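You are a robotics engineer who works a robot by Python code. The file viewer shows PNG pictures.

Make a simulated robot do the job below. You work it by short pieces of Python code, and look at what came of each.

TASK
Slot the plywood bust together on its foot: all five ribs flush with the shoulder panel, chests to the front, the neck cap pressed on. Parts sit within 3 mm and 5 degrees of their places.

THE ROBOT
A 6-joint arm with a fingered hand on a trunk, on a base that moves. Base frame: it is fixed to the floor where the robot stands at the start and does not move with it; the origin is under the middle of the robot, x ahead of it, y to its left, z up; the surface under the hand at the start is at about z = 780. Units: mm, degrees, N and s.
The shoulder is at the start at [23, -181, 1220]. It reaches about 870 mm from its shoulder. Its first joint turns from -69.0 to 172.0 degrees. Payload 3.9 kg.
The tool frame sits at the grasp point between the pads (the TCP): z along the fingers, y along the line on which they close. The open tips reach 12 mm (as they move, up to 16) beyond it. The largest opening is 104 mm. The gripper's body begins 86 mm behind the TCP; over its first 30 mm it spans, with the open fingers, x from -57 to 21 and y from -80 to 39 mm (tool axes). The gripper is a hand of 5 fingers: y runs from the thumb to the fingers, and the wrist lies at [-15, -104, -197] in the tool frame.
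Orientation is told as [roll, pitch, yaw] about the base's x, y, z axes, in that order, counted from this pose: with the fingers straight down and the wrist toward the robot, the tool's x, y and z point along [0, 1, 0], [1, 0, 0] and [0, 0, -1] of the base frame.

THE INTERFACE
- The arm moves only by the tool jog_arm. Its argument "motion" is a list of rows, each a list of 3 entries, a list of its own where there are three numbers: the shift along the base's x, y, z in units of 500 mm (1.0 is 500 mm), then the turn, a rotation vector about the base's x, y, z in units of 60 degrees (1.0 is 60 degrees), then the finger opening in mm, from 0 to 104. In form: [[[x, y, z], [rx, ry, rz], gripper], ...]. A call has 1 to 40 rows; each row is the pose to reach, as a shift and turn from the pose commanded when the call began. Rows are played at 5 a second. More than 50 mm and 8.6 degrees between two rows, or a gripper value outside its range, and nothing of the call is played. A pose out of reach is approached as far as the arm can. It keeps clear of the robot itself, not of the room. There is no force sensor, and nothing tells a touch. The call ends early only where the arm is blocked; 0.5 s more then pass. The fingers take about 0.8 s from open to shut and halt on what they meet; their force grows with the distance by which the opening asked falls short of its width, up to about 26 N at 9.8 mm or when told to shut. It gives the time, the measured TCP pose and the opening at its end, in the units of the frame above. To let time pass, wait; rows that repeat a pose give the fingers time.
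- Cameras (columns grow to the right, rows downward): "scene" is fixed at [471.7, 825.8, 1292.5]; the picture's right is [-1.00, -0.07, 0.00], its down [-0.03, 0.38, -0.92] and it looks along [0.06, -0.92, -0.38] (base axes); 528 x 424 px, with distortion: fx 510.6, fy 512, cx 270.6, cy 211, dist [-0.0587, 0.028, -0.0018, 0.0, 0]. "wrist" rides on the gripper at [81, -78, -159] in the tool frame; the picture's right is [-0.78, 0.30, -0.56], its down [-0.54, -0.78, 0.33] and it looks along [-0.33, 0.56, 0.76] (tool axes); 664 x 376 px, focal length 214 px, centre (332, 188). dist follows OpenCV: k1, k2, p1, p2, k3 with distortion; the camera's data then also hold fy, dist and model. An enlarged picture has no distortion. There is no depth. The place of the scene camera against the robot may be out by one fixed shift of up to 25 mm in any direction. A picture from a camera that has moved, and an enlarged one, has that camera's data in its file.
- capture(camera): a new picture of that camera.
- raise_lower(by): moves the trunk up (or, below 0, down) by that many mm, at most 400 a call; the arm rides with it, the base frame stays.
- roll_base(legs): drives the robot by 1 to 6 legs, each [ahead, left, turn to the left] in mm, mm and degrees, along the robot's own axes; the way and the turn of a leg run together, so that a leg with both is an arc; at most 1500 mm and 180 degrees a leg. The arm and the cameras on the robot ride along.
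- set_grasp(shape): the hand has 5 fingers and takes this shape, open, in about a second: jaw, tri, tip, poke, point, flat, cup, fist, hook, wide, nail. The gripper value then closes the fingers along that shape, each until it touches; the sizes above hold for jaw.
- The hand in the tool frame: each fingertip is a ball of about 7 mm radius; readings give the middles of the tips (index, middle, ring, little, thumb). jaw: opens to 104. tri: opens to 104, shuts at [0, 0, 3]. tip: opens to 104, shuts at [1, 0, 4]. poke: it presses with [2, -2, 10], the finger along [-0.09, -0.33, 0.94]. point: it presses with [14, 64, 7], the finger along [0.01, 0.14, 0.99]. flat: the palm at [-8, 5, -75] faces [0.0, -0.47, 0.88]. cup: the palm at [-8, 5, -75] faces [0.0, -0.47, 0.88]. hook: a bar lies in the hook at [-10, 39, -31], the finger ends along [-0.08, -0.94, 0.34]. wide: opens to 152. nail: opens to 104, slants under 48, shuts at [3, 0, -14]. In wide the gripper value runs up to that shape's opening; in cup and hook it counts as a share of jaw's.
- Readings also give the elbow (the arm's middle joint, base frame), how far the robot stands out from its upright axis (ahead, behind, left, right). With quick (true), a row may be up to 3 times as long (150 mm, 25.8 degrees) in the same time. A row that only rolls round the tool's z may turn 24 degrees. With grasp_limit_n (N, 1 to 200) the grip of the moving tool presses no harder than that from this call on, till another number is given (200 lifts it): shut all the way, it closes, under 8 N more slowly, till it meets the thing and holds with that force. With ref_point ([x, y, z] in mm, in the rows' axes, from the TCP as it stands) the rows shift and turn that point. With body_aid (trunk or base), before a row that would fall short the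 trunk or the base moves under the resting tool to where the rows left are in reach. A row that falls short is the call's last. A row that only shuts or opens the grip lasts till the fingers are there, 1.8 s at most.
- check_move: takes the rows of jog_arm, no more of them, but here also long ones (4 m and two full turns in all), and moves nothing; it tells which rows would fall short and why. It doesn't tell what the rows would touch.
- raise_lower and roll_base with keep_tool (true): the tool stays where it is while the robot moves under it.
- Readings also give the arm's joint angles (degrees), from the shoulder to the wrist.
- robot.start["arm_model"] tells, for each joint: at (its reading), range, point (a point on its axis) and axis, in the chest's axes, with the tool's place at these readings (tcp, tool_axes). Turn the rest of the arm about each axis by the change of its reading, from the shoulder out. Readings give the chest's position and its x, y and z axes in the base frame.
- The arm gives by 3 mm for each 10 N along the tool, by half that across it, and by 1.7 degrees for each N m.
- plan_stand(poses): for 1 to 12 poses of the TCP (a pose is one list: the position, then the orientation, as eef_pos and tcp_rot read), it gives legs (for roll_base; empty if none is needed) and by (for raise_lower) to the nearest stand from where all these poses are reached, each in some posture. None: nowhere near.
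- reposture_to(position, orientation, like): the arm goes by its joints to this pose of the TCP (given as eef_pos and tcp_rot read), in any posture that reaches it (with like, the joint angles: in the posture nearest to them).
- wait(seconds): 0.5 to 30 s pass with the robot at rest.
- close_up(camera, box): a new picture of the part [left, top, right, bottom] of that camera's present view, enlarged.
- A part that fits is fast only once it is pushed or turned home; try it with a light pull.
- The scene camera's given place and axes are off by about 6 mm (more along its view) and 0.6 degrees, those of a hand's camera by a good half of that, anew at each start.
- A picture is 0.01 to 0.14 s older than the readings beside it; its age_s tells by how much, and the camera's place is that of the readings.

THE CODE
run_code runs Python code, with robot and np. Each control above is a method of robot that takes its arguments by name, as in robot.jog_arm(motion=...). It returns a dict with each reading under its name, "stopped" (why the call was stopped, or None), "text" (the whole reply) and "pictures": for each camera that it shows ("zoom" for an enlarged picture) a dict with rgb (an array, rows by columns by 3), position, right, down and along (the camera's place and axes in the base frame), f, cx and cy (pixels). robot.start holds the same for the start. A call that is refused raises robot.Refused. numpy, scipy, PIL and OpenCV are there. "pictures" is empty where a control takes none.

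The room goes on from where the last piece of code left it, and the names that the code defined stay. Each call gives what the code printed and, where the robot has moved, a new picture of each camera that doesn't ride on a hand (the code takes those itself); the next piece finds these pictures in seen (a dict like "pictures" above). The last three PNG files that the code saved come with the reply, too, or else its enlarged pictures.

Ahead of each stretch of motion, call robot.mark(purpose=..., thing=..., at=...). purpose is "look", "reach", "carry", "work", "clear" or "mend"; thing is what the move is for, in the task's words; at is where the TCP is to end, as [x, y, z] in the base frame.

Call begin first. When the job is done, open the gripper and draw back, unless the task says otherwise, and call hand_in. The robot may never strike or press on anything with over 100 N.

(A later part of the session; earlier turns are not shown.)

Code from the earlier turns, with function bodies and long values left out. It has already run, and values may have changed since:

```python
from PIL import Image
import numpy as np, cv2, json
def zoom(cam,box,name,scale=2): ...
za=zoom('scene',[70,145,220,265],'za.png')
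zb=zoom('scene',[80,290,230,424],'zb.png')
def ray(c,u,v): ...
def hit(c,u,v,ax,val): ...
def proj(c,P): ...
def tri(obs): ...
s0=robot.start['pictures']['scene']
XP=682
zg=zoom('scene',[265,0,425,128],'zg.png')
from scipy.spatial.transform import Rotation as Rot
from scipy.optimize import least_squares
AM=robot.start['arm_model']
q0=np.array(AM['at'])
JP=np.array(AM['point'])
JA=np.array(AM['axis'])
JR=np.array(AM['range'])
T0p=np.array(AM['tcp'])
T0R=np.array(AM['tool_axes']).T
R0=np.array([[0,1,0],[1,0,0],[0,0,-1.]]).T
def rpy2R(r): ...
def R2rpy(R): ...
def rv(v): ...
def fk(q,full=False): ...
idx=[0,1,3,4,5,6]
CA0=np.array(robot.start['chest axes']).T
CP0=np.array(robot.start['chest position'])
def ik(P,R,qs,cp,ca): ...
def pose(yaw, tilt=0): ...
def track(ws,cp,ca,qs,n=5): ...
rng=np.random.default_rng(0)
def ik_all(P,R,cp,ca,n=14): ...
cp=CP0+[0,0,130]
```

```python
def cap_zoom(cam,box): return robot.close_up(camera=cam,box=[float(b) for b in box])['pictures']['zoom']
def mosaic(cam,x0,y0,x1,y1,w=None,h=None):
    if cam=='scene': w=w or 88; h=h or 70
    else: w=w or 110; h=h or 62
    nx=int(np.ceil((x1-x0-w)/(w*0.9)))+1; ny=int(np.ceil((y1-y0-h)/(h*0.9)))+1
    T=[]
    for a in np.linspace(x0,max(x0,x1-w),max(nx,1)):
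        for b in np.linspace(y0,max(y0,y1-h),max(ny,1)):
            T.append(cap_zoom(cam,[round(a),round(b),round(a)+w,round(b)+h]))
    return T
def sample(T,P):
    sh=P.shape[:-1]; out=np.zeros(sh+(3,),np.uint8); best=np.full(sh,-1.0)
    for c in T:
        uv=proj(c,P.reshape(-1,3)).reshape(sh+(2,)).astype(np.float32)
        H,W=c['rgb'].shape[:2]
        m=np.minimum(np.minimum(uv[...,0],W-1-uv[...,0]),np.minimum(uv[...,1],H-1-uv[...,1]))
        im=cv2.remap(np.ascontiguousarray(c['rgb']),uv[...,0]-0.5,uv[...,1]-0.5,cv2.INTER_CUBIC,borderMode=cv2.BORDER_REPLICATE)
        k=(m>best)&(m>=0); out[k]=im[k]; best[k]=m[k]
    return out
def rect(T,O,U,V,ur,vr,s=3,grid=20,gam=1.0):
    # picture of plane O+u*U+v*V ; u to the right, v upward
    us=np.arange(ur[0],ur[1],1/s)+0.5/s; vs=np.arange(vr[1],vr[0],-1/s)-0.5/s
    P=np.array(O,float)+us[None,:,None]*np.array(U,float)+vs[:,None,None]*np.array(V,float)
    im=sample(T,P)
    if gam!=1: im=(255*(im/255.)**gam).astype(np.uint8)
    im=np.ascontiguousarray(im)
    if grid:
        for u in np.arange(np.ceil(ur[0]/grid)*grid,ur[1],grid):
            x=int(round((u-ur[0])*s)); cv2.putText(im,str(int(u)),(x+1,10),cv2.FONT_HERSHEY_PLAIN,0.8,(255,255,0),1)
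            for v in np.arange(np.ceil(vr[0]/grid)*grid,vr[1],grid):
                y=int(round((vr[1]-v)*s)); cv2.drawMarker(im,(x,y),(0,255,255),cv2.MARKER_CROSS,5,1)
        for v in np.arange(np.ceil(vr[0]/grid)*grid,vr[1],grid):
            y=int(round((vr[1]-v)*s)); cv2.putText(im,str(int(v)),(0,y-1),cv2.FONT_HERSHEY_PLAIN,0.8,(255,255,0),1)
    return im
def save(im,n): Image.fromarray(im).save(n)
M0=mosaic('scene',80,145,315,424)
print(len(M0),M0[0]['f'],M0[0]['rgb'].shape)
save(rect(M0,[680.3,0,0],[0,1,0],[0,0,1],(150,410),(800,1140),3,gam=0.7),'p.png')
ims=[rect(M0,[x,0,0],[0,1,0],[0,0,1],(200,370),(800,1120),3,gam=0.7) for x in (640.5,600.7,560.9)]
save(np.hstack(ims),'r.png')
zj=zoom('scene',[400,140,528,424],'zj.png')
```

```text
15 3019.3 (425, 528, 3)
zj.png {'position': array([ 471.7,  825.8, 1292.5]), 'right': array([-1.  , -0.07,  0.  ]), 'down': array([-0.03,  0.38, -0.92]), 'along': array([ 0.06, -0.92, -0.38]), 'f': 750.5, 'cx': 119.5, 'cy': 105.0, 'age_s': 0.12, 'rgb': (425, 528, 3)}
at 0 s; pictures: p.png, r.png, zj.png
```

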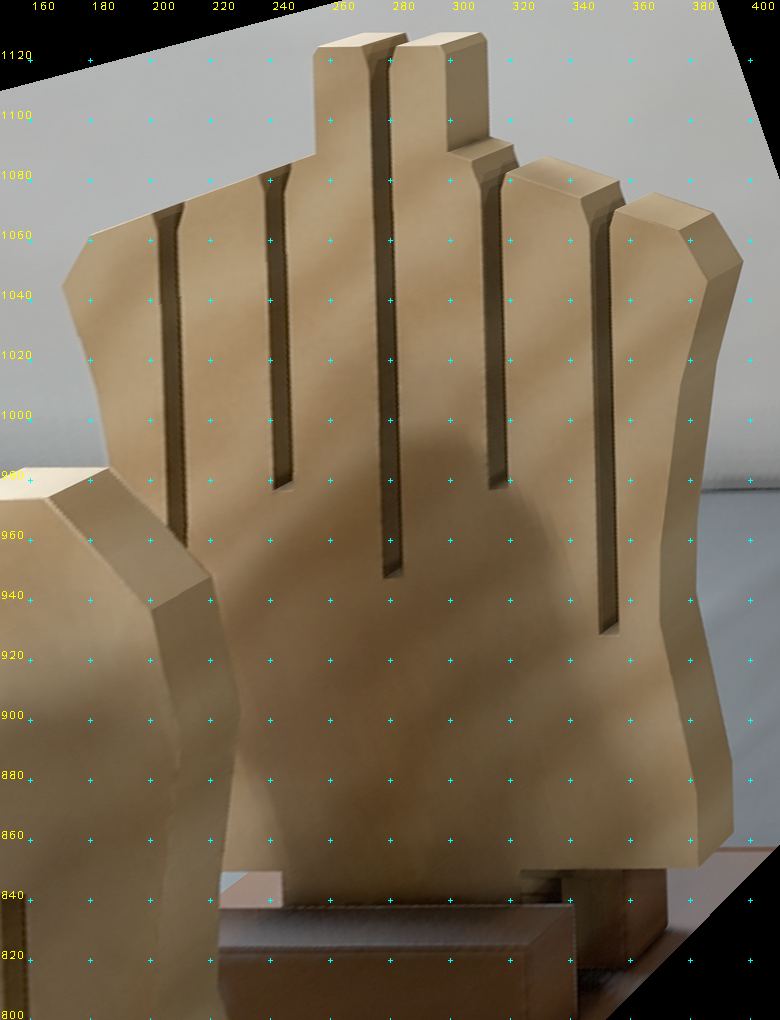

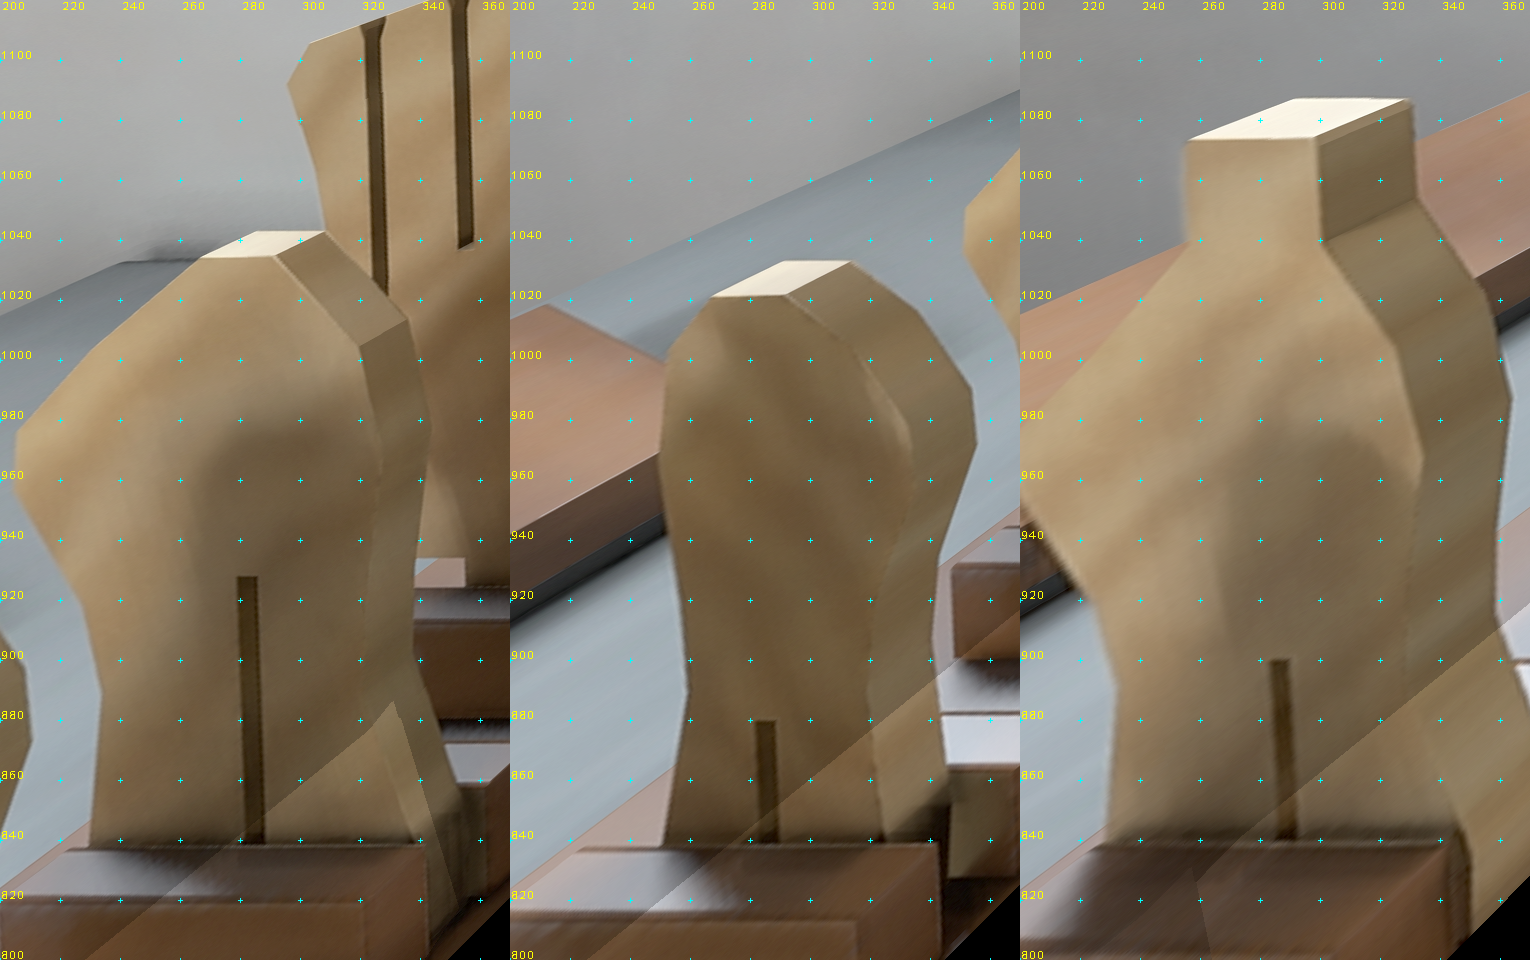

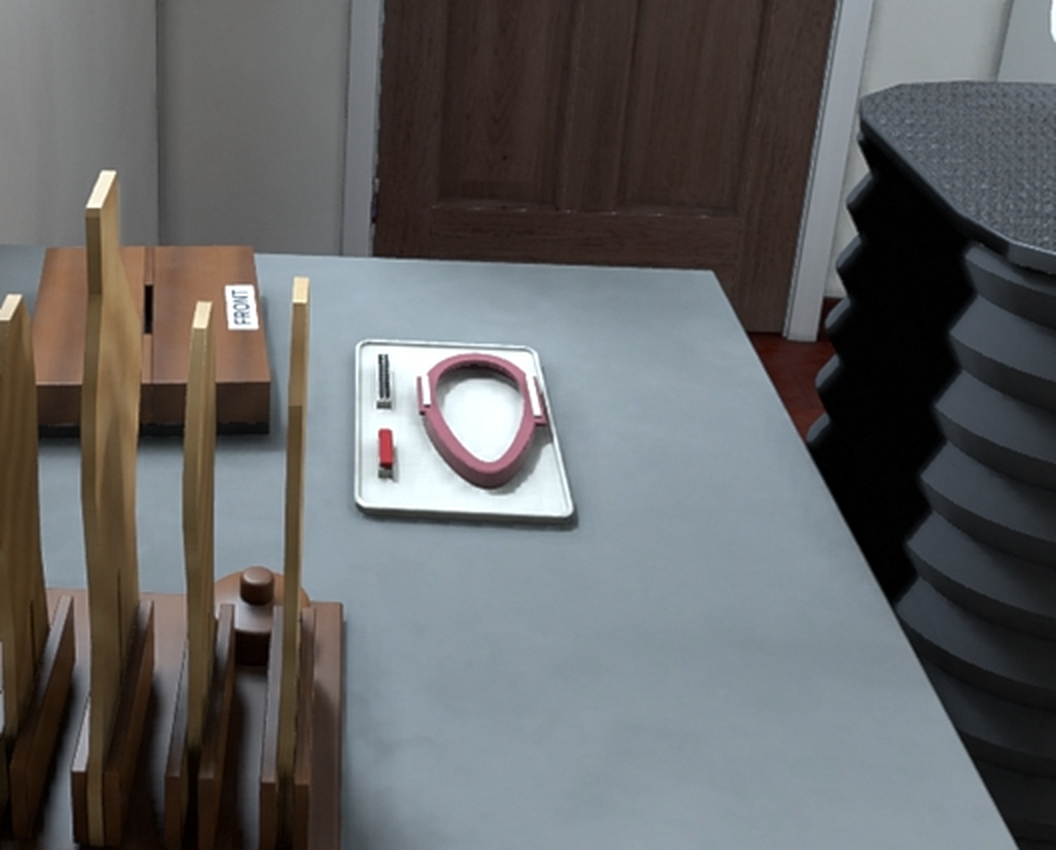

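```python
for z in (900,930,960,1000):
    print(z,[hit(zj,u/2,v/2,2,z).round(0) for u,v in ((860,100),(880,88),(940,80),(955,205),(1008,240),(1056,250))])
for z in (700,740,780,820):
    print(z,[hit(zj,u/2,v/2,2,z).round(0) for u,v in ((808,435),(897,610),(905,550),(950,665))])
import time
# fast analytic-ish IK by damped least squares
JAn=JA/np.maximum(np.linalg.norm(JA,axis=1,keepdims=True),1e-9)
def rod(a,t):
    K=np.array([[0,-a[2],a[1]],[a[2],0,-a[0]],[-a[1],a[0],0]]);return np.eye(3)+np.sin(t)*K+(1-np.cos(t))*K@K
def fkj(q):
    R=np.eye(3);t=np.zeros(3);pts=[];axs=[]
    for i in idx:
        pts.append(R@JP[i]+t);axs.append(R@JAn[i])
        Ri=rod(JAn[i],np.radians(q[i]-q0[i])); t=R@(JP[i]-Ri@JP[i])+t; R=R@Ri
    p=R@T0p+t; pts=np.array(pts);axs=np.array(axs)
    return p,R@T0R,np.vstack([np.cross(axs,p-pts).T,axs.T*200])
def ikf(P,R,qs,cp,ca,it=25):
    Pc=ca.T@(np.array(P)-cp); Rc=ca.T@R; q=np.array(qs,float)
    for k in range(it):
        p,r,J=fkj(q); e=np.r_[Pc-p,cv2.Rodrigues(Rc@r.T)[0].ravel()*200]
        n=np.linalg.norm(e)
        if n<0.05: break
        d=np.degrees(np.linalg.solve(J.T@J+25*np.eye(6),J.T@e)); m=np.abs(d).max()
        if m>25: d*=25/m
        q[idx]=np.clip(q[idx]+d,JR[idx,0],JR[idx,1])
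    return q,n
def chest(bx,by,h,dz):
    Rz=rv([0,0,h]); return Rz@(CP0+[0.5,1.4,0])+[bx,by,dz],Rz@CA0
def margin(q): return min((q[idx]-JR[idx,0]).min(),(JR[idx,1]-q[idx]).min())
t=time.time()
key={'panel':([682,272,1110],0),'foot':([606,-130,1085],6),'r1':([485,280,1020],0),'r4':([603,280,1005],0),
 'o1hi':([613,-202,1270],96),'o2hi':([598,-58,1270],96),'o1lo':([613,-202,1040],96),'o2lo':([598,-58,1040],96),
 'chi':([606,-130,1380],-84),'clo':([606,-130,1090],-84),'i1lo':([610,-166,1050],-84),'i2lo':([602,-94,1050],-84)}
seeds=[q0,np.array([0,110,0,70,60,-30,70.]),np.array([0,110,0,70,-60,40,100.]),np.array([-20,110,0,60,20,80,50.]),np.array([0,110,0,70,-110,40,-120.]),np.array([0,110,0,70,100,-60,120.])]
def best(P,R,cp,ca):
    b=None
    for s in seeds:
        q,e=ikf(P,R,s,cp,ca)
        if e<0.5 and (b is None or margin(q)>margin(b)): b=q
    return b
for (bx,by,h,dz) in [(-75,150,30,100),(-50,75,45,100),(-50,0,60,100),(-50,-75,60,100),(-50,-100,75,100),(-50,-150,90,100)]:
    cp,ca=chest(bx,by,h,dz); o=[]
    for k,(P,yaw) in key.items():
        q=best(P,pose(yaw),cp,ca); o.append(f"{k}:{'--' if q is None else int(margin(q))}")
    print((bx,by,h,dz),' '.join(o))
print(time.time()-t)
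```

```text
900 [array([  34., -404.,  900.]), array([   7., -439.,  900.]), array([ -53., -466.,  900.]), array([  42., -170.,  900.]), array([  30., -109.,  900.]), array([  5., -95., 900.])]
930 [array([  68., -310.,  930.]), array([  42., -342.,  930.]), array([ -13., -367.,  930.]), array([ 75., -94., 930.]), array([ 64., -38., 930.]), array([ 41., -25., 930.])]
960 [array([ 101., -216.,  960.]), array([  78., -245.,  960.]), array([  27., -268.,  960.]), array([108., -17., 960.]), array([ 97.,  34., 960.]), array([ 77.,  46., 960.])]
1000 [array([ 146.,  -90., 1000.]), array([ 125., -116., 1000.]), array([  81., -137., 1000.]), array([ 151.,   84., 1000.]), array([ 142.,  129., 1000.]), array([ 124.,  140., 1000.])]
700 [array([ 107., -192.,  700.]), array([111.,  21., 700.]), array([ 84., -45., 700.]), array([ 97.,  72., 700.])]
740 [array([ 132., -124.,  740.]), array([135.,  75., 740.]), array([110.,  14., 740.]), array([122., 123., 740.])]
780 [array([156., -55., 780.]), array([160., 129., 780.]), array([136.,  72., 780.]), array([148., 174., 780.])]
820 [array([181.,  14., 820.]), array([184., 184., 820.]), array([163., 131., 820.]), array([173., 225., 820.])]
(-75, 150, 30, 100) panel:-- foot:-- r1:-- r4:-- o1hi:-- o2hi:18 o1lo:-- o2lo:7 chi:2 clo:11 i1lo:12 i2lo:6
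(-50, 75, 45, 100) panel:-- foot:-- r1:-- r4:-- o1hi:11 o2hi:26 o1lo:29 o2lo:-- chi:6 clo:25 i1lo:11 i2lo:27
(-50, 0, 60, 100) panel:0 foot:-- r1:12 r4:-- o1hi:-- o2hi:-- o1lo:-- o2lo:-- chi:-- clo:-- i1lo:-- i2lo:--
(-50, -75, 60, 100) panel:-- foot:-- r1:-- r4:-- o1hi:-- o2hi:-- o1lo:-- o2lo:-- chi:-- clo:7 i1lo:-- i2lo:29
(-50, -100, 75, 100) panel:9 foot:-- r1:-- r4:3 o1hi:-- o2hi:-- o1lo:-- o2lo:-- chi:-- clo:-- i1lo:-- i2lo:--
(-50, -150, 90, 100) panel:24 foot:-- r1:20 r4:14 o1hi:-- o2hi:-- o1lo:-- o2lo:-- chi:-- clo:-- i1lo:-- i2lo:--
1.548253059387207
at 0 s; pictures: none, as the robot has not moved
```

```python
KS=[np.array([[0,-a[2],a[1]],[a[2],0,-a[0]],[-a[1],a[0],0]]) for a in JAn]
def bfk(Q):
    n=len(Q);R=np.tile(np.eye(3),(n,1,1));t=np.zeros((n,3));pts=[];axs=[]
    for i in idx:
        pts.append(R@JP[i]+t);axs.append(R@JAn[i])
        a=np.radians(Q[:,i]-q0[i])[:,None,None]
        Ri=np.eye(3)+np.sin(a)*KS[i]+(1-np.cos(a))*(KS[i]@KS[i])
        t=np.einsum('nij,nj->ni',R,JP[i]-Ri@JP[i])+t; R=R@Ri
    p=R@T0p+t; pts=np.stack(pts,1);axs=np.stack(axs,1)
    J=np.concatenate([np.cross(axs,p[:,None]-pts),axs*200],2).transpose(0,2,1)
    return p,R@T0R,J
def bik(Pc,Rc,Q,it=20):
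    Q=Q.copy()
    for k in range(it):
        p,r,J=bfk(Q); e=np.concatenate([Pc-p,Rot.from_matrix(Rc@r.transpose(0,2,1)).as_rotvec()*200],1)
        n=np.linalg.norm(e,axis=1)
        if n.max()<0.1: break
        JT=J.transpose(0,2,1)
        d=np.degrees(np.linalg.solve(JT@J+16*np.eye(6),(JT@e[...,None]))[...,0]); m=np.abs(d).max(1,keepdims=True)
        d*=np.minimum(1,20/np.maximum(m,1e-9))
        Q[:,idx]=np.clip(Q[:,idx]+d,JR[idx,0],JR[idx,1])
    return Q,n,J
from scipy.spatial import cKDTree
QS=rng.uniform(JR[:,0],JR[:,1]+1e-9,(400000,7)); p_,r_,_=bfk(QS)
tree=cKDTree(np.concatenate([p_,r_.reshape(-1,9)*130],1))
def allsol(P,R,cp,ca,K=40):
    Pc=ca.T@(np.array(P,float)-cp); Rc=ca.T@R
    _,ii=tree.query(np.r_[Pc,Rc.ravel()*130],K)
    Q,n,J=bik(np.tile(Pc,(K,1)),np.tile(Rc,(K,1,1)),QS[ii],30)
    sols=[]
    for q in Q[n<0.5]:
        if not any(np.abs(q-s).max()<3 for s in sols): sols.append(q)
    return sols
t=time.time()
for (bx,by,h,dz) in [(-75,150,30,0),(-50,250,30,100),(-50,75,45,100),(-50,0,60,100),(-50,-75,60,100),(-50,-100,75,100)]:
    cp,ca=chest(bx,by,h,dz); print((bx,by,h,dz))
    for k,(P,yaw) in key.items():
        print('   ',k,[list(q[idx].round(0).astype(int).tolist()) for q in allsol(P,pose(yaw),cp,ca)])
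print(time.time()-t)
```

```text
(-75, 150, 30, 0)
    panel [[78, -1, 44, -18, -87, 26]]
    foot [[10, 94, 76, -95, 62, -169], [17, 89, 76, -101, 67, -170]]
    r1 [[43, -20, 98, -39, -103, 17], [42, 1, 110, 162, 115, -163]]
    r4 [[54, -7, 73, -24, -92, 26]]
    o1hi []
    o2hi []
    o1lo []
    o2lo [[-54, 124, 46, 6, 80, 65], [65, 53, 33, -120, 113, 83]]
    chi []
    clo [[-37, 136, 60, -71, 79, -78], [-34, 140, 85, 106, -75, 126]]
    i1lo [[-40, 132, 59, -74, 75, -78], [-37, 134, 84, 100, -72, 126]]
    i2lo [[-42, 140, 63, -68, 75, -71], [-40, 144, 88, 109, -70, 132]]
(-50, 250, 30, 100)
    panel [[54, 9, 74, -9, -92, 22]]
    foot []
    r1 [[21, -9, 115, -27, -98, 18]]
    r4 [[34, 4, 90, -14, -89, 25]]
    o1hi []
    o2hi [[-58, 121, 11, 8, 114, 65]]
    o1lo []
    o2lo [[46, 58, 50, 79, -109, -89], [56, 59, 18, -116, 106, 63]]
    chi [[-21, 135, 41, -79, 95, -106], [-17, 136, 68, 102, -93, 99]]
    clo [[-33, 116, 90, 82, -75, 129], [-37, 120, 64, -86, 71, -76], [33, 67, 72, -161, 111, -99]]
    i1lo [[27, 54, 73, 11, -107, 89], [-45, 118, 58, -83, 64, -79], [-40, 115, 84, 81, -68, 127], [28, 68, 65, -158, 102, -99]]
    i2lo [[-46, 125, 66, -82, 66, -68], [-42, 123, 92, 85, -68, 137], [30, 62, 75, -163, 112, -95]]
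(-50, 75, 45, 100)
    panel [[59, 9, 62, -17, -89, 34]]
    foot []
    r1 [[29, -12, 99, -38, -96, 34]]
    r4 [[40, 2, 78, -23, -87, 39]]
    o1hi [[5, 108, 46, 140, -103, -84], [-7, 103, 26, -40, 110, 75]]
    o2hi [[5, 101, 58, -45, 92, 101], [44, 83, 80, 109, -107, -47], [12, 108, 77, 138, -86, -61]]
    o1lo [[-11, 82, 34, -48, 90, 67], [-27, 87, 36, -32, 86, 63]]
    o2lo []
    chi [[-3, 132, 86, 101, -108, 121], [-6, 132, 59, -86, 109, -84]]
    clo [[-14, 99, 104, 73, -102, 145], [-21, 110, 79, -98, 90, -56]]
    i1lo [[0, 87, 79, -126, 104, -65], [-19, 101, 77, -107, 89, -59]]
    i2lo [[-33, 116, 104, 86, -82, 154], [-37, 120, 79, -86, 78, -49]]
(-50, 0, 60, 100)
    panel [[56, 22, 64, -12, -92, 42], [-54, 147, 56, -56, 40, -116]]
    foot []
    r1 [[30, 1, 98, -31, -103, 46]]
    r4 [[38, 15, 78, -17, -91, 50]]
    o1hi []
    o2hi []
    o1lo []
    o2lo []
    chi []
    clo []
    i1lo []
    i2lo []
(-50, -75, 60, 100)
    panel [[69, 14, 40, -21, -81, 46]]
    foot []
    r1 [[39, 13, 93, 160, 106, -135], [39, -4, 81, -36, -97, 51]]
    r4 [[50, 8, 58, -24, -84, 53]]
    o1hi []
    o2hi []
    o1lo []
    o2lo []
    chi []
    clo [[-8, 98, 82, -106, 107, -46]]
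    i1lo []
    i2lo [[-34, 116, 79, -84, 86, -39], [-29, 113, 104, 92, -89, 164]]
(-50, -100, 75, 100)
    panel [[-56, 137, 46, -57, 47, -116], [-52, 141, 71, 101, -42, 96], [58, 33, 55, -10, -90, 49]]
    foot []
    r1 [[32, 15, 91, -22, -106, 60]]
    r4 [[39, 26, 70, -11, -91, 60], [-62, 143, 61, -69, 39, -90], [-59, 143, 86, 81, -38, 127]]
    o1hi []
    o2hi []
    o1lo []
    o2lo []
    chi []
    clo []
    i1lo []
    i2lo []
1.0529208183288574
at 0 s; pictures: none, as the robot has not moved
```

```python
Pt=np.array(robot.start['eef_pos']);Rt=rpy2R(robot.start['tcp_rot'])
for tip,(u,v) in ((robot.start['fingertips'][0],(143,742)),(robot.start['fingertips'][4],(483,746))):
    W=Pt+Rt@np.array(tip); print(W,hit(zg,u/2,v/2,1,W[1])-W)
def seg(A,B,n):
    (P0,Ra),(P1,Rb)=A,B; d=Rot.from_matrix(Rb@Ra.T).as_rotvec()
    return [(np.array(P0)*(1-s)+np.array(P1)*s,Rot.from_rotvec(d*s).as_matrix()@Ra) for s in np.linspace(0,1,n+1)[1:]]
tasks={'panel':([682,272,1110],0,60,[606,-130,1085],6,50),
 'i1':([485,280,1022],0,50,[610,-166,1050],-84,250),'i2':([643,280,1022],0,50,[602,-94,1050],-84,250),
 'c':([564,280,1060],0,50,[606,-130,1090],-84,290),
 'o1':([524,280,1010],0,50,[613,-202,1040],96,235),'o2':([603,280,1010],0,50,[598,-58,1040],96,235)}
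def vert(P,R,h,CPs,CAs,K=16):
    # for many stands: all solutions at P that track up to P+h ; returns Qlo,Qhi,score
    n=len(CPs); Pc=np.einsum('nji,nj->ni',CAs,np.array(P,float)-CPs); Rc=CAs.transpose(0,2,1)@R
    _,ii=tree.query(np.concatenate([Pc,Rc.reshape(n,9)*130],1),K,workers=-1)
    Pk=np.repeat(Pc,K,0);Rk=np.repeat(Rc,K,0);up=np.repeat(CAs[:,2,:],K,0)
    Q,e,J=bik(Pk,Rk,QS[ii.ravel()],12); ok=e<1
    def sc(Q,J): return np.minimum(np.minimum((Q[:,idx]-JR[idx,0]).min(1),(JR[idx,1]-Q[:,idx]).min(1)),np.linalg.svd(J,compute_uv=False)[:,-1]*0.5)
    S=np.where(ok,sc(Q,J),-1); D=np.sign(np.linalg.det(J)); Qlo=Q.copy(); w=np.where(ok)[0]; Qh=Q.copy()
    if len(w):
        m=int(np.ceil(h/75))
        for s in np.linspace(0,h,m+1)[1:]:
            Qn,e,J=bik(Pk[w]+up[w]*s,Rk[w],Qh[w],6); Qh[w]=Qn
            S[w]=np.where((e<1)&(np.sign(np.linalg.det(J))==D[w]),np.minimum(S[w],sc(Qn,J)),-1)
    return Qlo.reshape(n,K,7),Qh.reshape(n,K,7),S.reshape(n,K),D.reshape(n,K)
stands=[(-50,by,h,dz) for by in range(-150,451,75) for h in (0,15,30,45,60,75,90) for dz in (0,110)]
CPs=np.array([chest(*s)[0] for s in stands]);CAs=np.array([chest(*s)[1] for s in stands])
t=time.time();RES={}
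for k,(P1,y1,h1,P2,y2,h2) in tasks.items():
    for tilt in (-30,0,30):
        RES[k,tilt]=(vert(P1,pose(y1,tilt),h1,CPs,CAs),vert(P2,pose(y2,tilt),h2,CPs,CAs))
print(time.time()-t)
rows=[]
for i,s in enumerate(stands):
    o={}
    for k in tasks:
        b=(-1,None)
        for tilt in (-30,0,30):
            A,B=RES[k,tilt]
            v=min(A[2][i].max(),B[2][i].max())
            if v>b[0]: b=(round(float(v)),tilt)
        o[k]=b
    rows.append((sum(v[0]>0 for v in o.values()),min(v[0] for v in o.values()),s,o))
rows.sort(key=lambda r:(-r[0],-r[1]))
for r in rows[:14]: print(r)
```

```text
[ 532.39 -321.09 1061.51] [-19.37   0.     0.68]
[ 415.4 -327.2 1062.8] [-19.35   0.    -1.62]
6.445359230041504
(5, -1, (-50, 150, 30, 110), {'panel': (15, -30), 'i1': (8, 30), 'i2': (12, 30), 'c': (14, 30), 'o1': (-1, None), 'o2': (5, 0)})
(5, -1, (-50, 300, 15, 0), {'panel': (19, 0), 'i1': (10, 30), 'i2': (4, 30), 'c': (6, 30), 'o1': (-1, None), 'o2': (4, -30)})
(5, -1, (-50, 300, 15, 110), {'panel': (19, 0), 'i1': (13, 30), 'i2': (7, 30), 'c': (9, 30), 'o1': (-1, None), 'o2': (5, -30)})
(4, -1, (-50, 0, 45, 0), {'panel': (-1, None), 'i1': (5, 0), 'i2': (5, 30), 'c': (3, 30), 'o1': (-1, None), 'o2': (17, 0)})
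(4, -1, (-50, 0, 45, 110), {'panel': (-1, None), 'i1': (7, 0), 'i2': (12, 30), 'c': (14, 30), 'o1': (-1, None), 'o2': (17, 0)})
(4, -1, (-50, 75, 30, 110), {'panel': (15, 0), 'i1': (4, 0), 'i2': (-1, None), 'c': (2, 30), 'o1': (-1, None), 'o2': (11, -30)})
(4, -1, (-50, 150, 30, 0), {'panel': (-1, None), 'i1': (7, 30), 'i2': (6, 30), 'c': (4, 30), 'o1': (-1, None), 'o2': (2, 0)})
(4, -1, (-50, 225, 15, 110), {'panel': (21, 30), 'i1': (6, 30), 'i2': (1, 30), 'c': (2, 30), 'o1': (-1, None), 'o2': (-1, None)})
(4, -1, (-50, 225, 30, 110), {'panel': (-1, None), 'i1': (9, 0), 'i2': (14, 0), 'c': (11, 0), 'o1': (4, -30), 'o2': (-1, None)})
(4, -1, (-50, 300, 0, 0), {'panel': (4, 0), 'i1': (9, 30), 'i2': (10, 30), 'c': (9, 30), 'o1': (-1, None), 'o2': (-1, None)})
(4, -1, (-50, 300, 0, 110), {'panel': (4, 0), 'i1': (7, 30), 'i2': (10, 30), 'c': (6, 30), 'o1': (-1, None), 'o2': (-1, None)})
(4, -1, (-50, 375, 0, 110), {'panel': (10, 0), 'i1': (16, 30), 'i2': (19, 30), 'c': (18, 30), 'o1': (-1, None), 'o2': (-1, None)})
(4, -1, (-50, 375, 15, 0), {'panel': (17, -30), 'i1': (19, 30), 'i2': (11, 30), 'c': (13, 30), 'o1': (-1, None), 'o2': (-1, None)})
(4, -1, (-50, 375, 15, 110), {'panel': (20, 0), 'i1': (20, 30), 'i2': (15, 30), 'c': (16, 30), 'o1': (-1, None), 'o2': (-1, None)})
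at 0 s; pictures: none, as the robot has not moved
```

```python
print('home det',np.sign(np.linalg.det(bfk(q0[None])[2][0])))
tasks={'panel':([701,272,1110],0,60,[615,-130,1085],6,50),
 'i1':([504,280,1022],0,50,[619,-166,1050],-84,250),'i2':([662,280,1022],0,50,[611,-94,1050],-84,250),
 'c':([583,280,1060],0,50,[615,-130,1090],-84,290),
 'o1':([543,280,1010],0,50,[622,-202,1040],96,235),'o2':([622,280,1010],0,50,[607,-58,1040],96,235)}
def show(stands,names,tilts,which=(0,1)):
    CPs=np.array([chest(*s)[0] for s in stands]);CAs=np.array([chest(*s)[1] for s in stands])
    for k in names:
        P1,y1,h1,P2,y2,h2=tasks[k]
        for tilt in tilts:
            for w in which:
                A=vert(P1,pose(y1,tilt),h1,CPs,CAs,40) if w==0 else vert(P2,pose(y2,tilt),h2,CPs,CAs,40)
                for i,s in enumerate(stands):
                    seen_=[];o=''
                    for j in np.argsort(-A[2][i]):
                        if A[2][i,j]<=0: break
                        q=A[0][i,j]
                        if any(np.abs(q-x).max()<3 for x in seen_): continue
                        seen_.append(q); o+=f" {'+' if A[3][i,j]>0 else '-'}{A[2][i,j]:.0f}{q[idx].round(0).astype(int).tolist()}"
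                    print(k,tilt,'pick' if w==0 else 'put ',s,o)
show([(-30,375,15,110)],['panel','i1','i2','c','o1'],(0,30))
show([(-30,450,15,110)],['panel','i1','i2','c','o1'],(0,30))
```

```text
home det 1.0
panel 0 pick (-30, 375, 15, 110)  -23[57, 4, 67, -5, -86, 11]
panel 0 put  (-30, 375, 15, 110)  +21[44, 63, 40, -116, 69, 143] -20[38, 58, 65, 56, -74, -14] -14[-52, 113, 52, -2, 33, 122]
panel 30 pick (-30, 375, 15, 110)  -28[51, 17, 75, 31, -81, 24] +2[53, 29, 59, -136, 72, -170]
panel 30 put  (-30, 375, 15, 110) 
i1 0 pick (-30, 375, 15, 110)  -10[21, -6, 115, -15, -97, 8]
i1 0 put  (-30, 375, 15, 110) 
i1 30 pick (-30, 375, 15, 110)  +29[11, 44, 106, -128, 64, -143] -18[10, 22, 122, 30, -81, 40] +4[-52, 136, 106, -50, -21, -146]
i1 30 put  (-30, 375, 15, 110)  -18[22, 52, 75, 11, -72, 100] -14[-52, 122, 60, -95, 28, -55] +11[-49, 114, 82, 46, -37, 161]
i2 0 pick (-30, 375, 15, 110)  -25[43, 2, 76, -7, -81, 13]
i2 0 put  (-30, 375, 15, 110)  -8[49, 33, 54, -14, -96, 73] -2[-64, 137, 46, -60, 55, -90] +2[-60, 141, 72, 104, -50, 119]
i2 30 pick (-30, 375, 15, 110)  -35[37, 16, 83, 31, -74, 25] +3[39, 28, 66, -133, 64, -169]
i2 30 put  (-30, 375, 15, 110)  -17[-49, 128, 73, -107, 36, -35] -8[20, 46, 86, 5, -82, 104] +3[-47, 117, 94, 43, -47, 169]
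c 0 pick (-30, 375, 15, 110)  -12[35, -1, 100, -10, -96, 11]
c 0 put  (-30, 375, 15, 110) 
c 30 pick (-30, 375, 15, 110)  -24[26, 20, 107, 32, -84, 35] +19[28, 36, 91, -130, 71, -153]
c 30 put  (-30, 375, 15, 110)  -17[-41, 122, 69, -103, 38, -51] +16[-38, 112, 91, 47, -48, 156] -11[23, 52, 84, 11, -82, 102]
o1 0 pick (-30, 375, 15, 110)  -15[25, -3, 106, -12, -92, 11]
o1 0 put  (-30, 375, 15, 110) 
o1 30 pick (-30, 375, 15, 110)  -27[16, 20, 113, 30, -78, 36] +21[17, 38, 97, -129, 64, -151] +2[-56, 145, 95, -67, -20, -120]
o1 30 put  (-30, 375, 15, 110) 
panel 0 pick (-30, 450, 15, 110)  -22[56, 13, 70, 4, -87, 8]
panel 0 put  (-30, 450, 15, 110) 
panel 30 pick (-30, 450, 15, 110)  -29[51, 27, 73, 41, -80, 20] -3[-57, 144, 76, 64, 22, 112]
panel 30 put  (-30, 450, 15, 110) 
i1 0 pick (-30, 450, 15, 110)  +16[16, 44, 113, -148, 87, -152] +13[-46, 134, 123, 17, -37, 131] -8[16, 14, 120, 4, -98, 18]
i1 0 put  (-30, 450, 15, 110) 
i1 30 pick (-30, 450, 15, 110)  +24[2, 60, 101, -111, 49, -148] -18[0, 48, 122, 46, -62, 50] +6[-45, 124, 100, -88, -9, -119]
i1 30 put  (-30, 450, 15, 110)  -21[28, 54, 59, 15, -62, 91] +9[-57, 114, 68, 56, -25, 151] -4[-62, 117, 44, -65, 21, -86]
i2 0 pick (-30, 450, 15, 110)  -26[41, 12, 80, 4, -82, 11]
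i2 0 put  (-30, 450, 15, 110)  -8[56, 38, 38, -13, -84, 69]
i2 30 pick (-30, 450, 15, 110)  -37[36, 27, 81, 42, -72, 22]
i2 30 put  (-30, 450, 15, 110)  -17[19, 54, 77, 13, -72, 102] -16[-50, 120, 62, -98, 29, -54] +13[-47, 112, 84, 45, -39, 159] +2[20, 68, 68, -151, 66, -86]
c 0 pick (-30, 450, 15, 110)  -11[32, 14, 104, 5, -97, 14] +8[32, 36, 97, -153, 90, -164] +3[-45, 143, 109, 30, -22, 127]
c 0 put  (-30, 450, 15, 110) 
c 30 pick (-30, 450, 15, 110)  -34[21, 37, 107, 47, -75, 38] +13[23, 48, 86, -116, 65, -159] -4[-46, 143, 107, 132, 17, 40] +4[-48, 142, 86, -119, -16, -69]
c 30 put  (-30, 450, 15, 110)  -21[24, 58, 73, 17, -72, 97] +21[-40, 109, 79, 52, -39, 145] -18[-45, 116, 56, -89, 31, -71]
o1 0 pick (-30, 450, 15, 110)  -14[21, 13, 110, 4, -93, 16] +12[21, 39, 104, -152, 85, -158] +7[-51, 140, 113, 15, -29, 138]
o1 0 put  (-30, 450, 15, 110) 
o1 30 pick (-30, 450, 15, 110)  -28[9, 39, 112, 46, -67, 40] +15[11, 51, 92, -114, 55, -157] +12[-53, 135, 91, -96, -16, -99] -5[-51, 142, 111, 140, 25, 29]
o1 30 put  (-30, 450, 15, 110)
at 0 s; pictures: none, as the robot has not moved
```

```python
def bxof(h): return -max(0,160*np.cos(np.radians(h))+125*np.sin(np.radians(abs(h)))+20-180)
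stands=[(round(bxof(h)),by,h,dz) for by in range(50,501,50) for h in (0,10,20,30,40,50) for dz in (0,120)]
CPs=np.array([chest(*s)[0] for s in stands]);CAs=np.array([chest(*s)[1] for s in stands])
tasks['cap']=([524,200,850],0,60,[615,-130,1120],6,40)
t=time.time();RES={}
TI={'panel':(-15,0,15),'i1':(15,30,45),'i2':(15,30,45),'c':(15,30,45),'o1':(-45,-30,-15,0,15),'o2':(-45,-30,-15,0,15),'cap':(0,)}
for k,(P1,y1,h1,P2,y2,h2) in tasks.items():
    for tilt in TI[k]:
        RES[k,tilt]=(vert(P1,pose(y1,tilt),h1,CPs,CAs,24),vert(P2,pose(y2,tilt),h2,CPs,CAs,24))
print(time.time()-t)
def pairbest(k,i,i2=None):
    i2=i if i2 is None else i2
    b=(-1,None,None,None)
    for tilt in TI[k]:
        A,B=RES[k,tilt]
        ja=np.where(A[2][i]>0)[0]; jb=np.where(B[2][i2]>0)[0]
        for a in ja:
            for c in jb:
                v=min(A[2][i,a],B[2][i2,c])
                if v>b[0] and A[3][i,a]==B[3][i2,c] and np.abs(A[1][i,a]-B[1][i2,c]).max()<150:
                    b=(round(float(v),1),tilt,A[1][i,a][idx].round(0).astype(int).tolist(),B[1][i2,c][idx].round(0).astype(int).tolist())
    return b
PB=[{k:pairbest(k,i) for k in tasks} for i in range(len(stands))]
for grp in (['panel','i1','i2','c'],['i1','i2','c'],['o1'],['o2'],['panel'],['cap']):
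    o=sorted(range(len(stands)),key=lambda i:-min(PB[i][k][0] for k in grp))[:3]
    print(grp)
    for i in o:
        print('  ',stands[i])
        for k in grp: print('       ',k,PB[i][k])
```

```text
19.44042992591858
['panel', 'i1', 'i2', 'c']
   (-19, 450, 10, 120)
        panel (22.1, -15, [63, 1, 64, -17, -88, -1], [53, 50, 57, 36, -75, -29])
        i1 (23.3, 45, [3, 49, 121, 63, -55, 49], [50, 57, 73, 17, -78, 85])
        i2 (22.0, 45, [39, 26, 80, 56, -71, 23], [43, 56, 89, 16, -87, 95])
        c (22.3, 45, [25, 37, 105, 61, -71, 40], [67, 49, 73, 7, -89, 77])
   (-19, 400, 10, 120)
        panel (20.5, 0, [63, 1, 66, -5, -90, 8], [55, 50, 56, 46, -82, -22])
        i1 (21.2, 45, [9, 33, 123, 51, -68, 47], [47, 55, 83, 15, -84, 91])
        i2 (21.0, 45, [39, 19, 83, 48, -72, 26], [44, 49, 95, 9, -94, 95])
        c (19.3, 45, [27, 26, 108, 51, -77, 41], [64, 46, 81, 4, -96, 81])
   (-19, 450, 10, 0)
        panel (18.4, -15, [79, 1, 56, -17, -96, -3], [76, 47, 48, 23, -87, -35])
        i1 (16.5, 45, [13, 65, 127, 73, -57, 62], [83, 46, 56, 0, -84, 67])
        i2 (19.5, 45, [49, 28, 86, 55, -83, 33], [-9, 127, 62, -83, 49, -82])
        c (22.7, 45, [39, 39, 108, 64, -85, 49], [100, 38, 48, -13, -88, 63])
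['i1', 'i2', 'c']
   (0, 500, 0, 120)
        i1 (29.5, 45, [14, 37, 114, 66, -70, 35], [69, 41, 55, 7, -71, 70])
        i2 (32.7, 45, [47, 18, 71, 55, -76, 14], [59, 39, 76, 6, -82, 79])
        c (31.7, 45, [33, 26, 98, 60, -81, 29], [79, 37, 57, 1, -81, 68])
   (0, 450, 0, 120)
        i1 (26.1, 45, [16, 24, 118, 55, -77, 36], [62, 39, 68, 6, -78, 76])
        i2 (26.7, 45, [45, 12, 75, 48, -76, 17], [56, 35, 84, 2, -88, 82])
        c (26.9, 45, [33, 17, 102, 51, -84, 31], [73, 34, 69, -1, -88, 72])
   (-19, 450, 10, 120)
        i1 (23.3, 45, [3, 49, 121, 63, -55, 49], [50, 57, 73, 17, -78, 85])
        i2 (22.0, 45, [39, 26, 80, 56, -71, 23], [43, 56, 89, 16, -87, 95])
        c (22.3, 45, [25, 37, 105, 61, -71, 40], [67, 49, 73, 7, -89, 77])
['o1']
   (0, 50, 0, 0)
        o1 (-1, None, None, None)
   (0, 50, 0, 120)
        o1 (-1, None, None, None)
   (-19, 50, 10, 0)
        o1 (-1, None, None, None)
['o2']
   (-33, 300, 20, 120)
        o2 (9.5, -30, [44, -13, 70, -48, -84, 9], [57, 64, 73, 90, -106, -85])
   (-41, 100, 30, 120)
        o2 (8.0, -15, [56, -15, 51, -42, -83, 32], [-18, 118, 71, -18, 65, 79])
   (-19, 400, 10, 120)
        o2 (6.0, -45, [41, -17, 67, -61, -76, 0], [66, 57, 60, 85, -103, -108])
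['panel']
   (-19, 450, 10, 120)
        panel (22.1, -15, [63, 1, 64, -17, -88, -1], [53, 50, 57, 36, -75, -29])
   (-19, 400, 10, 120)
        panel (20.5, 0, [63, 1, 66, -5, -90, 8], [55, 50, 56, 46, -82, -22])
   (-19, 350, 10, 120)
        panel (19.2, 15, [62, 1, 69, 6, -89, 17], [56, 50, 55, 57, -86, -15])
['cap']
   (-19, 350, 10, 120)
        cap (22.4, 0, [13, -1, 100, -7, -75, 10], [51, 49, 70, 46, -87, -12])
   (-19, 400, 10, 120)
        cap (20.1, 0, [11, 9, 102, 2, -74, 12], [59, 50, 55, 44, -85, -22])
   (-19, 350, 10, 0)
        cap (19.1, 0, [23, -1, 112, -7, -96, 7], [-34, 125, 48, -19, 51, 141])
at 0 s; pictures: none, as the robot has not moved
```

```python
def PP(P,yaw,tilt): return [float(x) for x in list(P)+list(R2rpy(pose(yaw,tilt)))]
sets={'pick':[PP([701,272,1110],0,0),PP([504,260,1012],0,30),PP([662,260,1012],0,30),PP([524,200,850],0,0)],
'all':[PP([701,272,1110],0,0),PP([504,260,1012],0,40),PP([662,260,1012],0,40),PP([524,200,850],0,0),PP([615,-130,1085],6,0),PP([600,-166,1300],-84,40),PP([600,-166,1040],-84,40),PP([600,-130,1380],-84,40),PP([600,-130,1090],-84,40)],
'outer':[PP([622,-202,1280],96,-30),PP([622,-202,1050],96,-30)],
'outer2':[PP([607,-58,1280],96,-30),PP([607,-58,1050],96,-30),PP([622,280,1010],0,-30)]}
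for k,v in sets.items():
    r=robot.plan_stand(poses=v); print(k,r['text'].replace('\n',' '))
for tilt in (-45,-30,-15,0):
    for k in ('o1','o2'):
        A,B=RES[k,tilt]
        for nm,X in (('pick',A),('put',B)):
            S=np.where((X[3]<0)&(X[0][...,5]<0),X[2],-1)
            o=np.argsort(-S.max(1))[:3]
            print(k,tilt,nm,[(stands[i],round(S[i].max()),X[1][i,S[i].argmax()][idx].round(0).astype(int).tolist()) for i in o])
```

```text
pick legs: [[0.0, 375.0, 0.0]] by: -100.0
all legs: [[0.0, 375.0, 0.0]] by: 100.0
outer legs: [] by: 0.0
outer2 legs: [[-75.0, 150.0, 0.0], [0.0, 0.0, 30.0]] by: 0.0
o1 -45 pick [((-33, 500, 20, 120), 26, [22, 5, 102, -43, -89, -9]), ((-41, 400, 30, 120), 20, [23, 3, 99, -50, -95, -3]), ((-33, 450, 20, 120), 19, [25, -4, 98, -51, -87, -9])]
o1 -45 put [((-19, 100, 10, 120), 22, [53, 49, 90, 83, -93, -85]), ((-19, 50, 10, 120), 21, [53, 43, 96, 77, -94, -79]), ((-19, 150, 10, 120), 21, [56, 53, 82, 87, -94, -92])]
o2 -45 pick [((-33, 500, 20, 120), 30, [34, 8, 83, -40, -83, -4]), ((-41, 400, 30, 120), 26, [34, 8, 82, -45, -89, 2]), ((-41, 450, 30, 120), 25, [30, 15, 87, -37, -90, 2])]
o2 -45 put [((-19, 250, 10, 120), 25, [50, 53, 93, 88, -90, -83]), ((-33, 100, 20, 120), 24, [42, 54, 111, 78, -83, -64]), ((-19, 200, 10, 120), 23, [50, 47, 99, 81, -92, -77])]
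o1 -30 pick [((-33, 450, 20, 120), 20, [26, 2, 105, -34, -95, -4]), ((-19, 500, 10, 120), 19, [28, -4, 103, -34, -90, -12]), ((-33, 500, 20, 120), 18, [22, 13, 108, -23, -97, -1])]
o1 -30 put [((-33, 50, 20, 120), 11, [57, 54, 86, 83, -104, -72]), ((-33, 100, 20, 120), 10, [58, 58, 79, 85, -105, -79]), ((-33, 150, 20, 120), 7, [63, 60, 69, 84, -108, -87])]
o2 -30 pick [((-33, 450, 20, 120), 27, [36, 6, 86, -30, -88, 0]), ((-33, 500, 20, 120), 26, [34, 13, 89, -22, -89, 0]), ((-41, 350, 30, 120), 22, [37, 6, 85, -35, -93, 8])]
o2 -30 put [((-41, 50, 30, 120), 18, [45, 61, 105, 84, -92, -52]), ((-33, 200, 20, 120), 14, [53, 58, 90, 88, -101, -70]), ((-33, 250, 20, 120), 13, [54, 63, 83, 91, -102, -77])]
o1 -15 pick [((-19, 500, 10, 120), 18, [28, 5, 108, -14, -97, -2]), ((-19, 450, 10, 120), 17, [29, -6, 106, -24, -96, -4]), ((-33, 400, 20, 120), 16, [28, 1, 108, -23, -99, 4])]
o1 -15 put [((0, 50, 0, 0), -1, [102, 20, 22, -139, 115, 78]), ((0, 50, 0, 120), -1, [85, 22, 32, -133, 114, 77]), ((-19, 50, 10, 0), -1, [170, 24, 2, 4, -15, -140])]
o2 -15 pick [((-19, 500, 10, 120), 26, [39, 5, 88, -13, -89, -1]), ((-41, 500, 30, 120), 24, [18, 44, 103, 15, -91, 27]), ((-33, 400, 20, 120), 23, [38, 5, 89, -19, -92, 7])]
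o2 -15 put [((-41, 150, 30, 120), 5, [55, 63, 84, 91, -110, -59]), ((-41, 200, 30, 120), 4, [55, 68, 78, 93, -111, -66]), ((-41, 100, 30, 120), 3, [57, 56, 88, 86, -112, -53])]
o1 0 pick [((-33, 500, 20, 120), 24, [12, 43, 119, 27, -90, 36]), ((-41, 400, 30, 120), 18, [10, 39, 123, 18, -97, 43]), ((-19, 500, 10, 120), 17, [25, 17, 112, 10, -98, 13])]
o1 0 put [((0, 50, 0, 0), -1, [90, 20, 2, -146, 105, 67]), ((0, 50, 0, 120), -1, [69, 19, 22, -139, 104, 68]), ((-19, 50, 10, 0), -1, [112, 19, 14, 36, -113, -87])]
o2 0 pick [((-41, 450, 30, 120), 28, [17, 46, 105, 27, -86, 38]), ((-33, 500, 20, 120), 27, [29, 32, 98, 20, -88, 21]), ((-19, 500, 10, 120), 25, [38, 14, 92, 8, -90, 8])]
o2 0 put [((0, 50, 0, 0), -1, [101, 7, 22, -140, 115, 98]), ((0, 50, 0, 120), -1, [86, -1, 47, 46, -115, -66]), ((-19, 50, 10, 0), -1, [102, 17, 22, -140, 115, 98])]
at 0 s; pictures: scene
```

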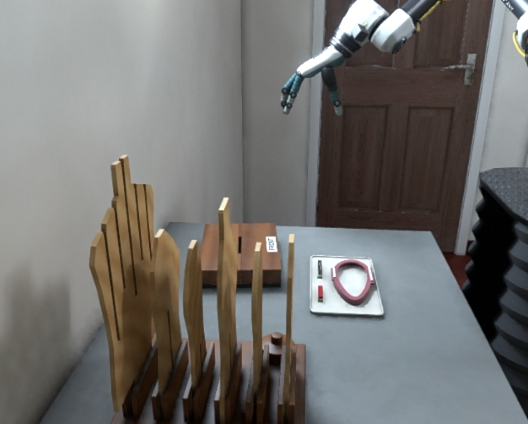

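```python
for nm,v in {'far':[PP([900,-330,1100],0,0)],'left':[PP([701,400,1110],0,0),PP([504,380,1012],0,30),PP([600,-40,1300],-84,40),PP([615,0,1085],6,0)]}.items():
    r=robot.plan_stand(poses=v); print(nm,r['text'].replace('\n',' '))
stands=[(0,375,0,110),(0,400,0,110),(0,425,0,110),(-19,375,10,110),(-19,400,10,110),(-19,400,10,125),(-10,400,5,110)]
CPs=np.array([chest(*s)[0] for s in stands]);CAs=np.array([chest(*s)[1] for s in stands])
tasks['i1']=([504,260,1012],0,50,[599,-168,1040],-84,250);tasks['i2']=([662,260,1012],0,50,[591,-96,1040],-84,250);tasks['c']=([583,268,1060],0,50,[603,-131,1090],-84,290)
for k,tl in (('panel',(0,)),('i1',(30,35,40,45)),('i2',(30,35,40,45)),('c',(30,35,40,45)),('cap',(0,)),('o1',(-45,-30)),('o2',(-45,-30))):
    P1,y1,h1,P2,y2,h2=tasks[k]
    for tilt in tl:
        o=[]
        for X in (vert(P1,pose(y1,tilt),h1,CPs,CAs,40),vert(P2,pose(y2,tilt),h2,CPs,CAs,40)):
            S=np.where((X[3]<0)&(X[0][...,5]<0)&(X[0][...,1]<90),X[2],-1); o.append(S.max(1).round(0))
        print(k,tilt,*o)
cp,ca=chest(-19,400,10,110)
for q in ([63,1,0,66,-5,-90,8],[9,33,0,123,51,-68,47],[13,-1,0,100,-7,-75,10],[47,55,0,83,15,-84,91],[55,50,0,56,46,-82,-22]):
    p,r,pts=fk(np.array(q,float),True); print(q,(ca@p+cp).round(0),'elbow',(ca@pts[3]+cp).round(0),'wrist',(ca@pts[5]+cp).round(0),(ca@pts[6]+cp).round(0))
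```

```text
far legs: None by: None
left legs: [[-75.0, 300.0, 0.0], [0.0, 0.0, 30.0]] by: -100.0
panel 0 [ 9. 12. 15. 21. 24. 24. 18.] [28. 22. 13. 24. 20. 21. 22.]
i1 30 [16. 18. 21. 20. 20. 21. 22.] [17. 20. 24. 15. 18. 19. 19.]
i1 35 [20. 23. 24. 20. 20. 21. 22.] [19. 22. 25. 18. 21. 22. 21.]
i1 40 [24. 24. 25. 20. 21. 22. 22.] [22. 25. 28. 21. 20. 20. 24.]
i1 45 [24. 25. 26. 21. 22. 23. 23.] [25. 28. 31. 16. 14. 14. 28.]
i2 30 [22. 25. 28. 35. 35. 37. 31.] [ 9. 11. 13.  6.  8.  9. 10.]
i2 35 [24. 27. 30. 37. 38. 39. 33.] [11. 13. 15.  8. 11. 13. 12.]
i2 40 [26. 29. 32. 39. 40. 41. 35.] [13. 16. 18. 12. 15. 17. 15.]
i2 45 [28. 31. 34. 40. 39. 38. 37.] [17. 19. 22. 17. 17. 17. 19.]
c 30 [17. 17. 18. 21. 23. 25. 20.] [12. 15. 18. 10. 13. 12. 14.]
c 35 [20. 20. 22. 25. 28. 30. 23.] [13. 15. 19. 10. 13. 13. 14.]
c 40 [23. 24. 25. 30. 33. 35. 28.] [14. 17. 20. 12. 15. 15. 16.]
c 45 [26. 28. 29. 35. 36. 37. 32.] [16. 19. 21. 14. 17. 18. 18.]
cap 0 [14. 18. 23. 27. 31. 31. 25.] [26. 22. 13. 23. 20. 20. 21.]
o1 -45 [-1. -1. -1. -1. -1. -1. -1.] [-1. -1. -1. -1. -1. -1. -1.]
o1 -30 [-1. -1. -1. -1.  2.  2. -1.] [-1. -1. -1. -1. -1. -1. -1.]
o2 -45 [-1. -1. -1.  3.  6.  6.  0.] [ 9.  8.  7. 14. 11. 13.  9.]
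o2 -30 [-1. -1. -1.  6.  9.  9.  3.] [-1. -1. -1. -1. -1. -1. -1.]
[63, 1, 0, 66, -5, -90, 8] [ 701.  270. 1154.] elbow [ 333.  273. 1192.] wrist [ 598.  255. 1352.] [ 630.  255. 1308.]
[9, 33, 0, 123, 51, -68, 47] [ 506.  280. 1066.] elbow [ 125.   59. 1057.] wrist [ 400.  130. 1194.] [ 433.  161. 1163.]
[13, -1, 0, 100, -7, -75, 10] [519. 252. 894.] elbow [ 120.  247. 1010.] wrist [ 419.  237. 1093.] [ 451.  237. 1048.]
[47, 55, 0, 83, 15, -84, 91] [ 618. -167. 1295.] elbow [ 233.  -14. 1215.] wrist [ 457.  -78. 1422.] [ 492. -107. 1392.]
[55, 50, 0, 56, 46, -82, -22] [ 615. -128. 1121.] elbow [ 262.    9. 1224.] wrist [ 514. -154. 1319.] [ 546. -151. 1275.]
at 0 s; pictures: scene
```

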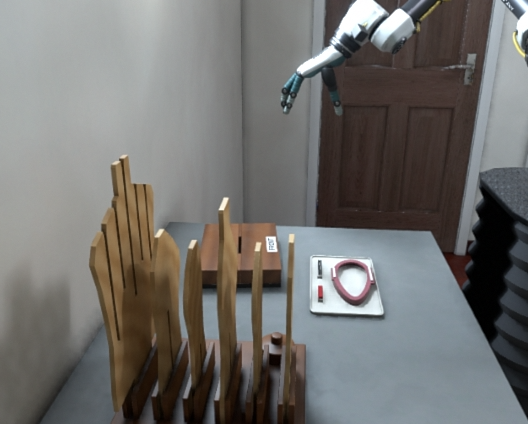

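```python
STATE={'r':robot.start}
def upd(r):
    if 'eef_pos' in r: STATE['r']=r
    return r
def cur(): r=STATE['r']; return np.array(r['eef_pos'],float),rpy2R(r['tcp_rot'])
def brief(r=None):
    r=r or STATE['r']
    print('t',r['time'],'stopped',r['stopped'],'pos',r['eef_pos'],'rot',r['tcp_rot'],'gap',r['finger_gap'],'q',r['joint angles'],'base',r['robot x, y, heading'],'chest',r['chest position'])
VIEWS={}
def view(name,cam,boxes=(),zoomf=6):
    r=robot.capture(camera=cam); c=r['pictures'][cam]
    W,H=(528,424) if cam=='scene' else (664,376)
    w,h=int(np.ceil(W/zoomf)),int(np.ceil(H/zoomf)); T=[]
    for b in boxes:
        x0,y0,x1,y1=max(0,b[0]),max(0,b[1]),min(W,b[2]),min(H,b[3])
        if x1<=x0 or y1<=y0: continue
        if x1-x0<w: x0=min(max(0,(x0+x1-w)/2),W-w); x1=x0+w
        if y1-y0<h: y0=min(max(0,(y0+y1-h)/2),H-h); y1=y0+h
        T+=mosaic(cam,int(x0),int(y0),int(x1),int(y1),w,h)
    v=dict(cam=cam,full=c,tiles=T,read=STATE['r'],name=name); VIEWS[name]=v; return v
t=time.time()
view('w0','wrist',[(70,60,280,210),(0,0,90,45),(0,140,160,310),(290,120,420,330)])
view('s0','scene',[(80,145,390,424),(270,0,400,120),(420,160,528,424)])
print(time.time()-t,[len(v['tiles']) for v in VIEWS.values()])
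cp,ca=chest(-15,390,6,110)
p,r=fk(q0); print('hand after roll',ca@p+cp)
for tgt in ([640,272,1230],[560,240,1220],[701,272,1190]):
  for q in allsol(tgt,pose(0),cp,ca):
    if q[5]<-50 and q[1]<60:
        print(tgt,q.round(0))
        for s in np.linspace(0,1,7):
            p,r,pts=fk(q0*(1-s)+q*s,True); print('    ',(ca@p+cp).round(0),R2rpy(ca@r).round(0),'elbow',(ca@pts[3]+cp).round(0))
```

```text
31.722676277160645 [21, 34]
hand after roll [ 490.17  118.65 1177.94]
[640, 272, 1230] [  65.   -7.    0.   80.  -11. -105.    5.]
     [ 490.  119. 1178.] [-0. -0.  6.] elbow [ 136.  -49. 1503.]
     [ 542.   20. 1244.] [ -4. -17.  -0.] elbow [  93. -104. 1401.]
     [ 563.  -65. 1257.] [ -3. -26. -11.] elbow [  98. -108. 1283.]
     [ 584.  -92. 1222.] [  1. -25. -21.] elbow [ 149.  -58. 1184.]
     [ 619.  -36. 1178.] [  3. -18. -23.] elbow [ 225.   35. 1133.]
     [ 650.   99. 1174.] [  3.  -8. -16.] elbow [ 294.  156. 1143.]
     [ 640.  272. 1230.] [ 0. -0.  0.] elbow [ 324.  286. 1203.]
[701, 272, 1190] [ 69.  -5.   0.  61.  -8. -90.   7.]
     [ 490.  119. 1178.] [-0. -0.  6.] elbow [ 136.  -49. 1503.]
     [ 554.    4. 1259.] [ -2. -19.  -2.] elbow [  93. -104. 1404.]
     [ 576. -102. 1273.] [  1. -29. -16.] elbow [  99. -108. 1287.]
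     [ 600. -142. 1221.] [  6. -27. -27.] elbow [ 152.  -61. 1191.]
     [ 647.  -80. 1156.] [  7. -18. -28.] elbow [ 232.   29. 1145.]
     [ 697.   73. 1138.] [  6.  -8. -18.] elbow [ 303.  148. 1159.]
     [ 701.  272. 1190.] [ 0. -0.  0.] elbow [ 334.  276. 1223.]
at 0 s; pictures: 099_zoom.png, 100_zoom.png, 101_zoom.png
```

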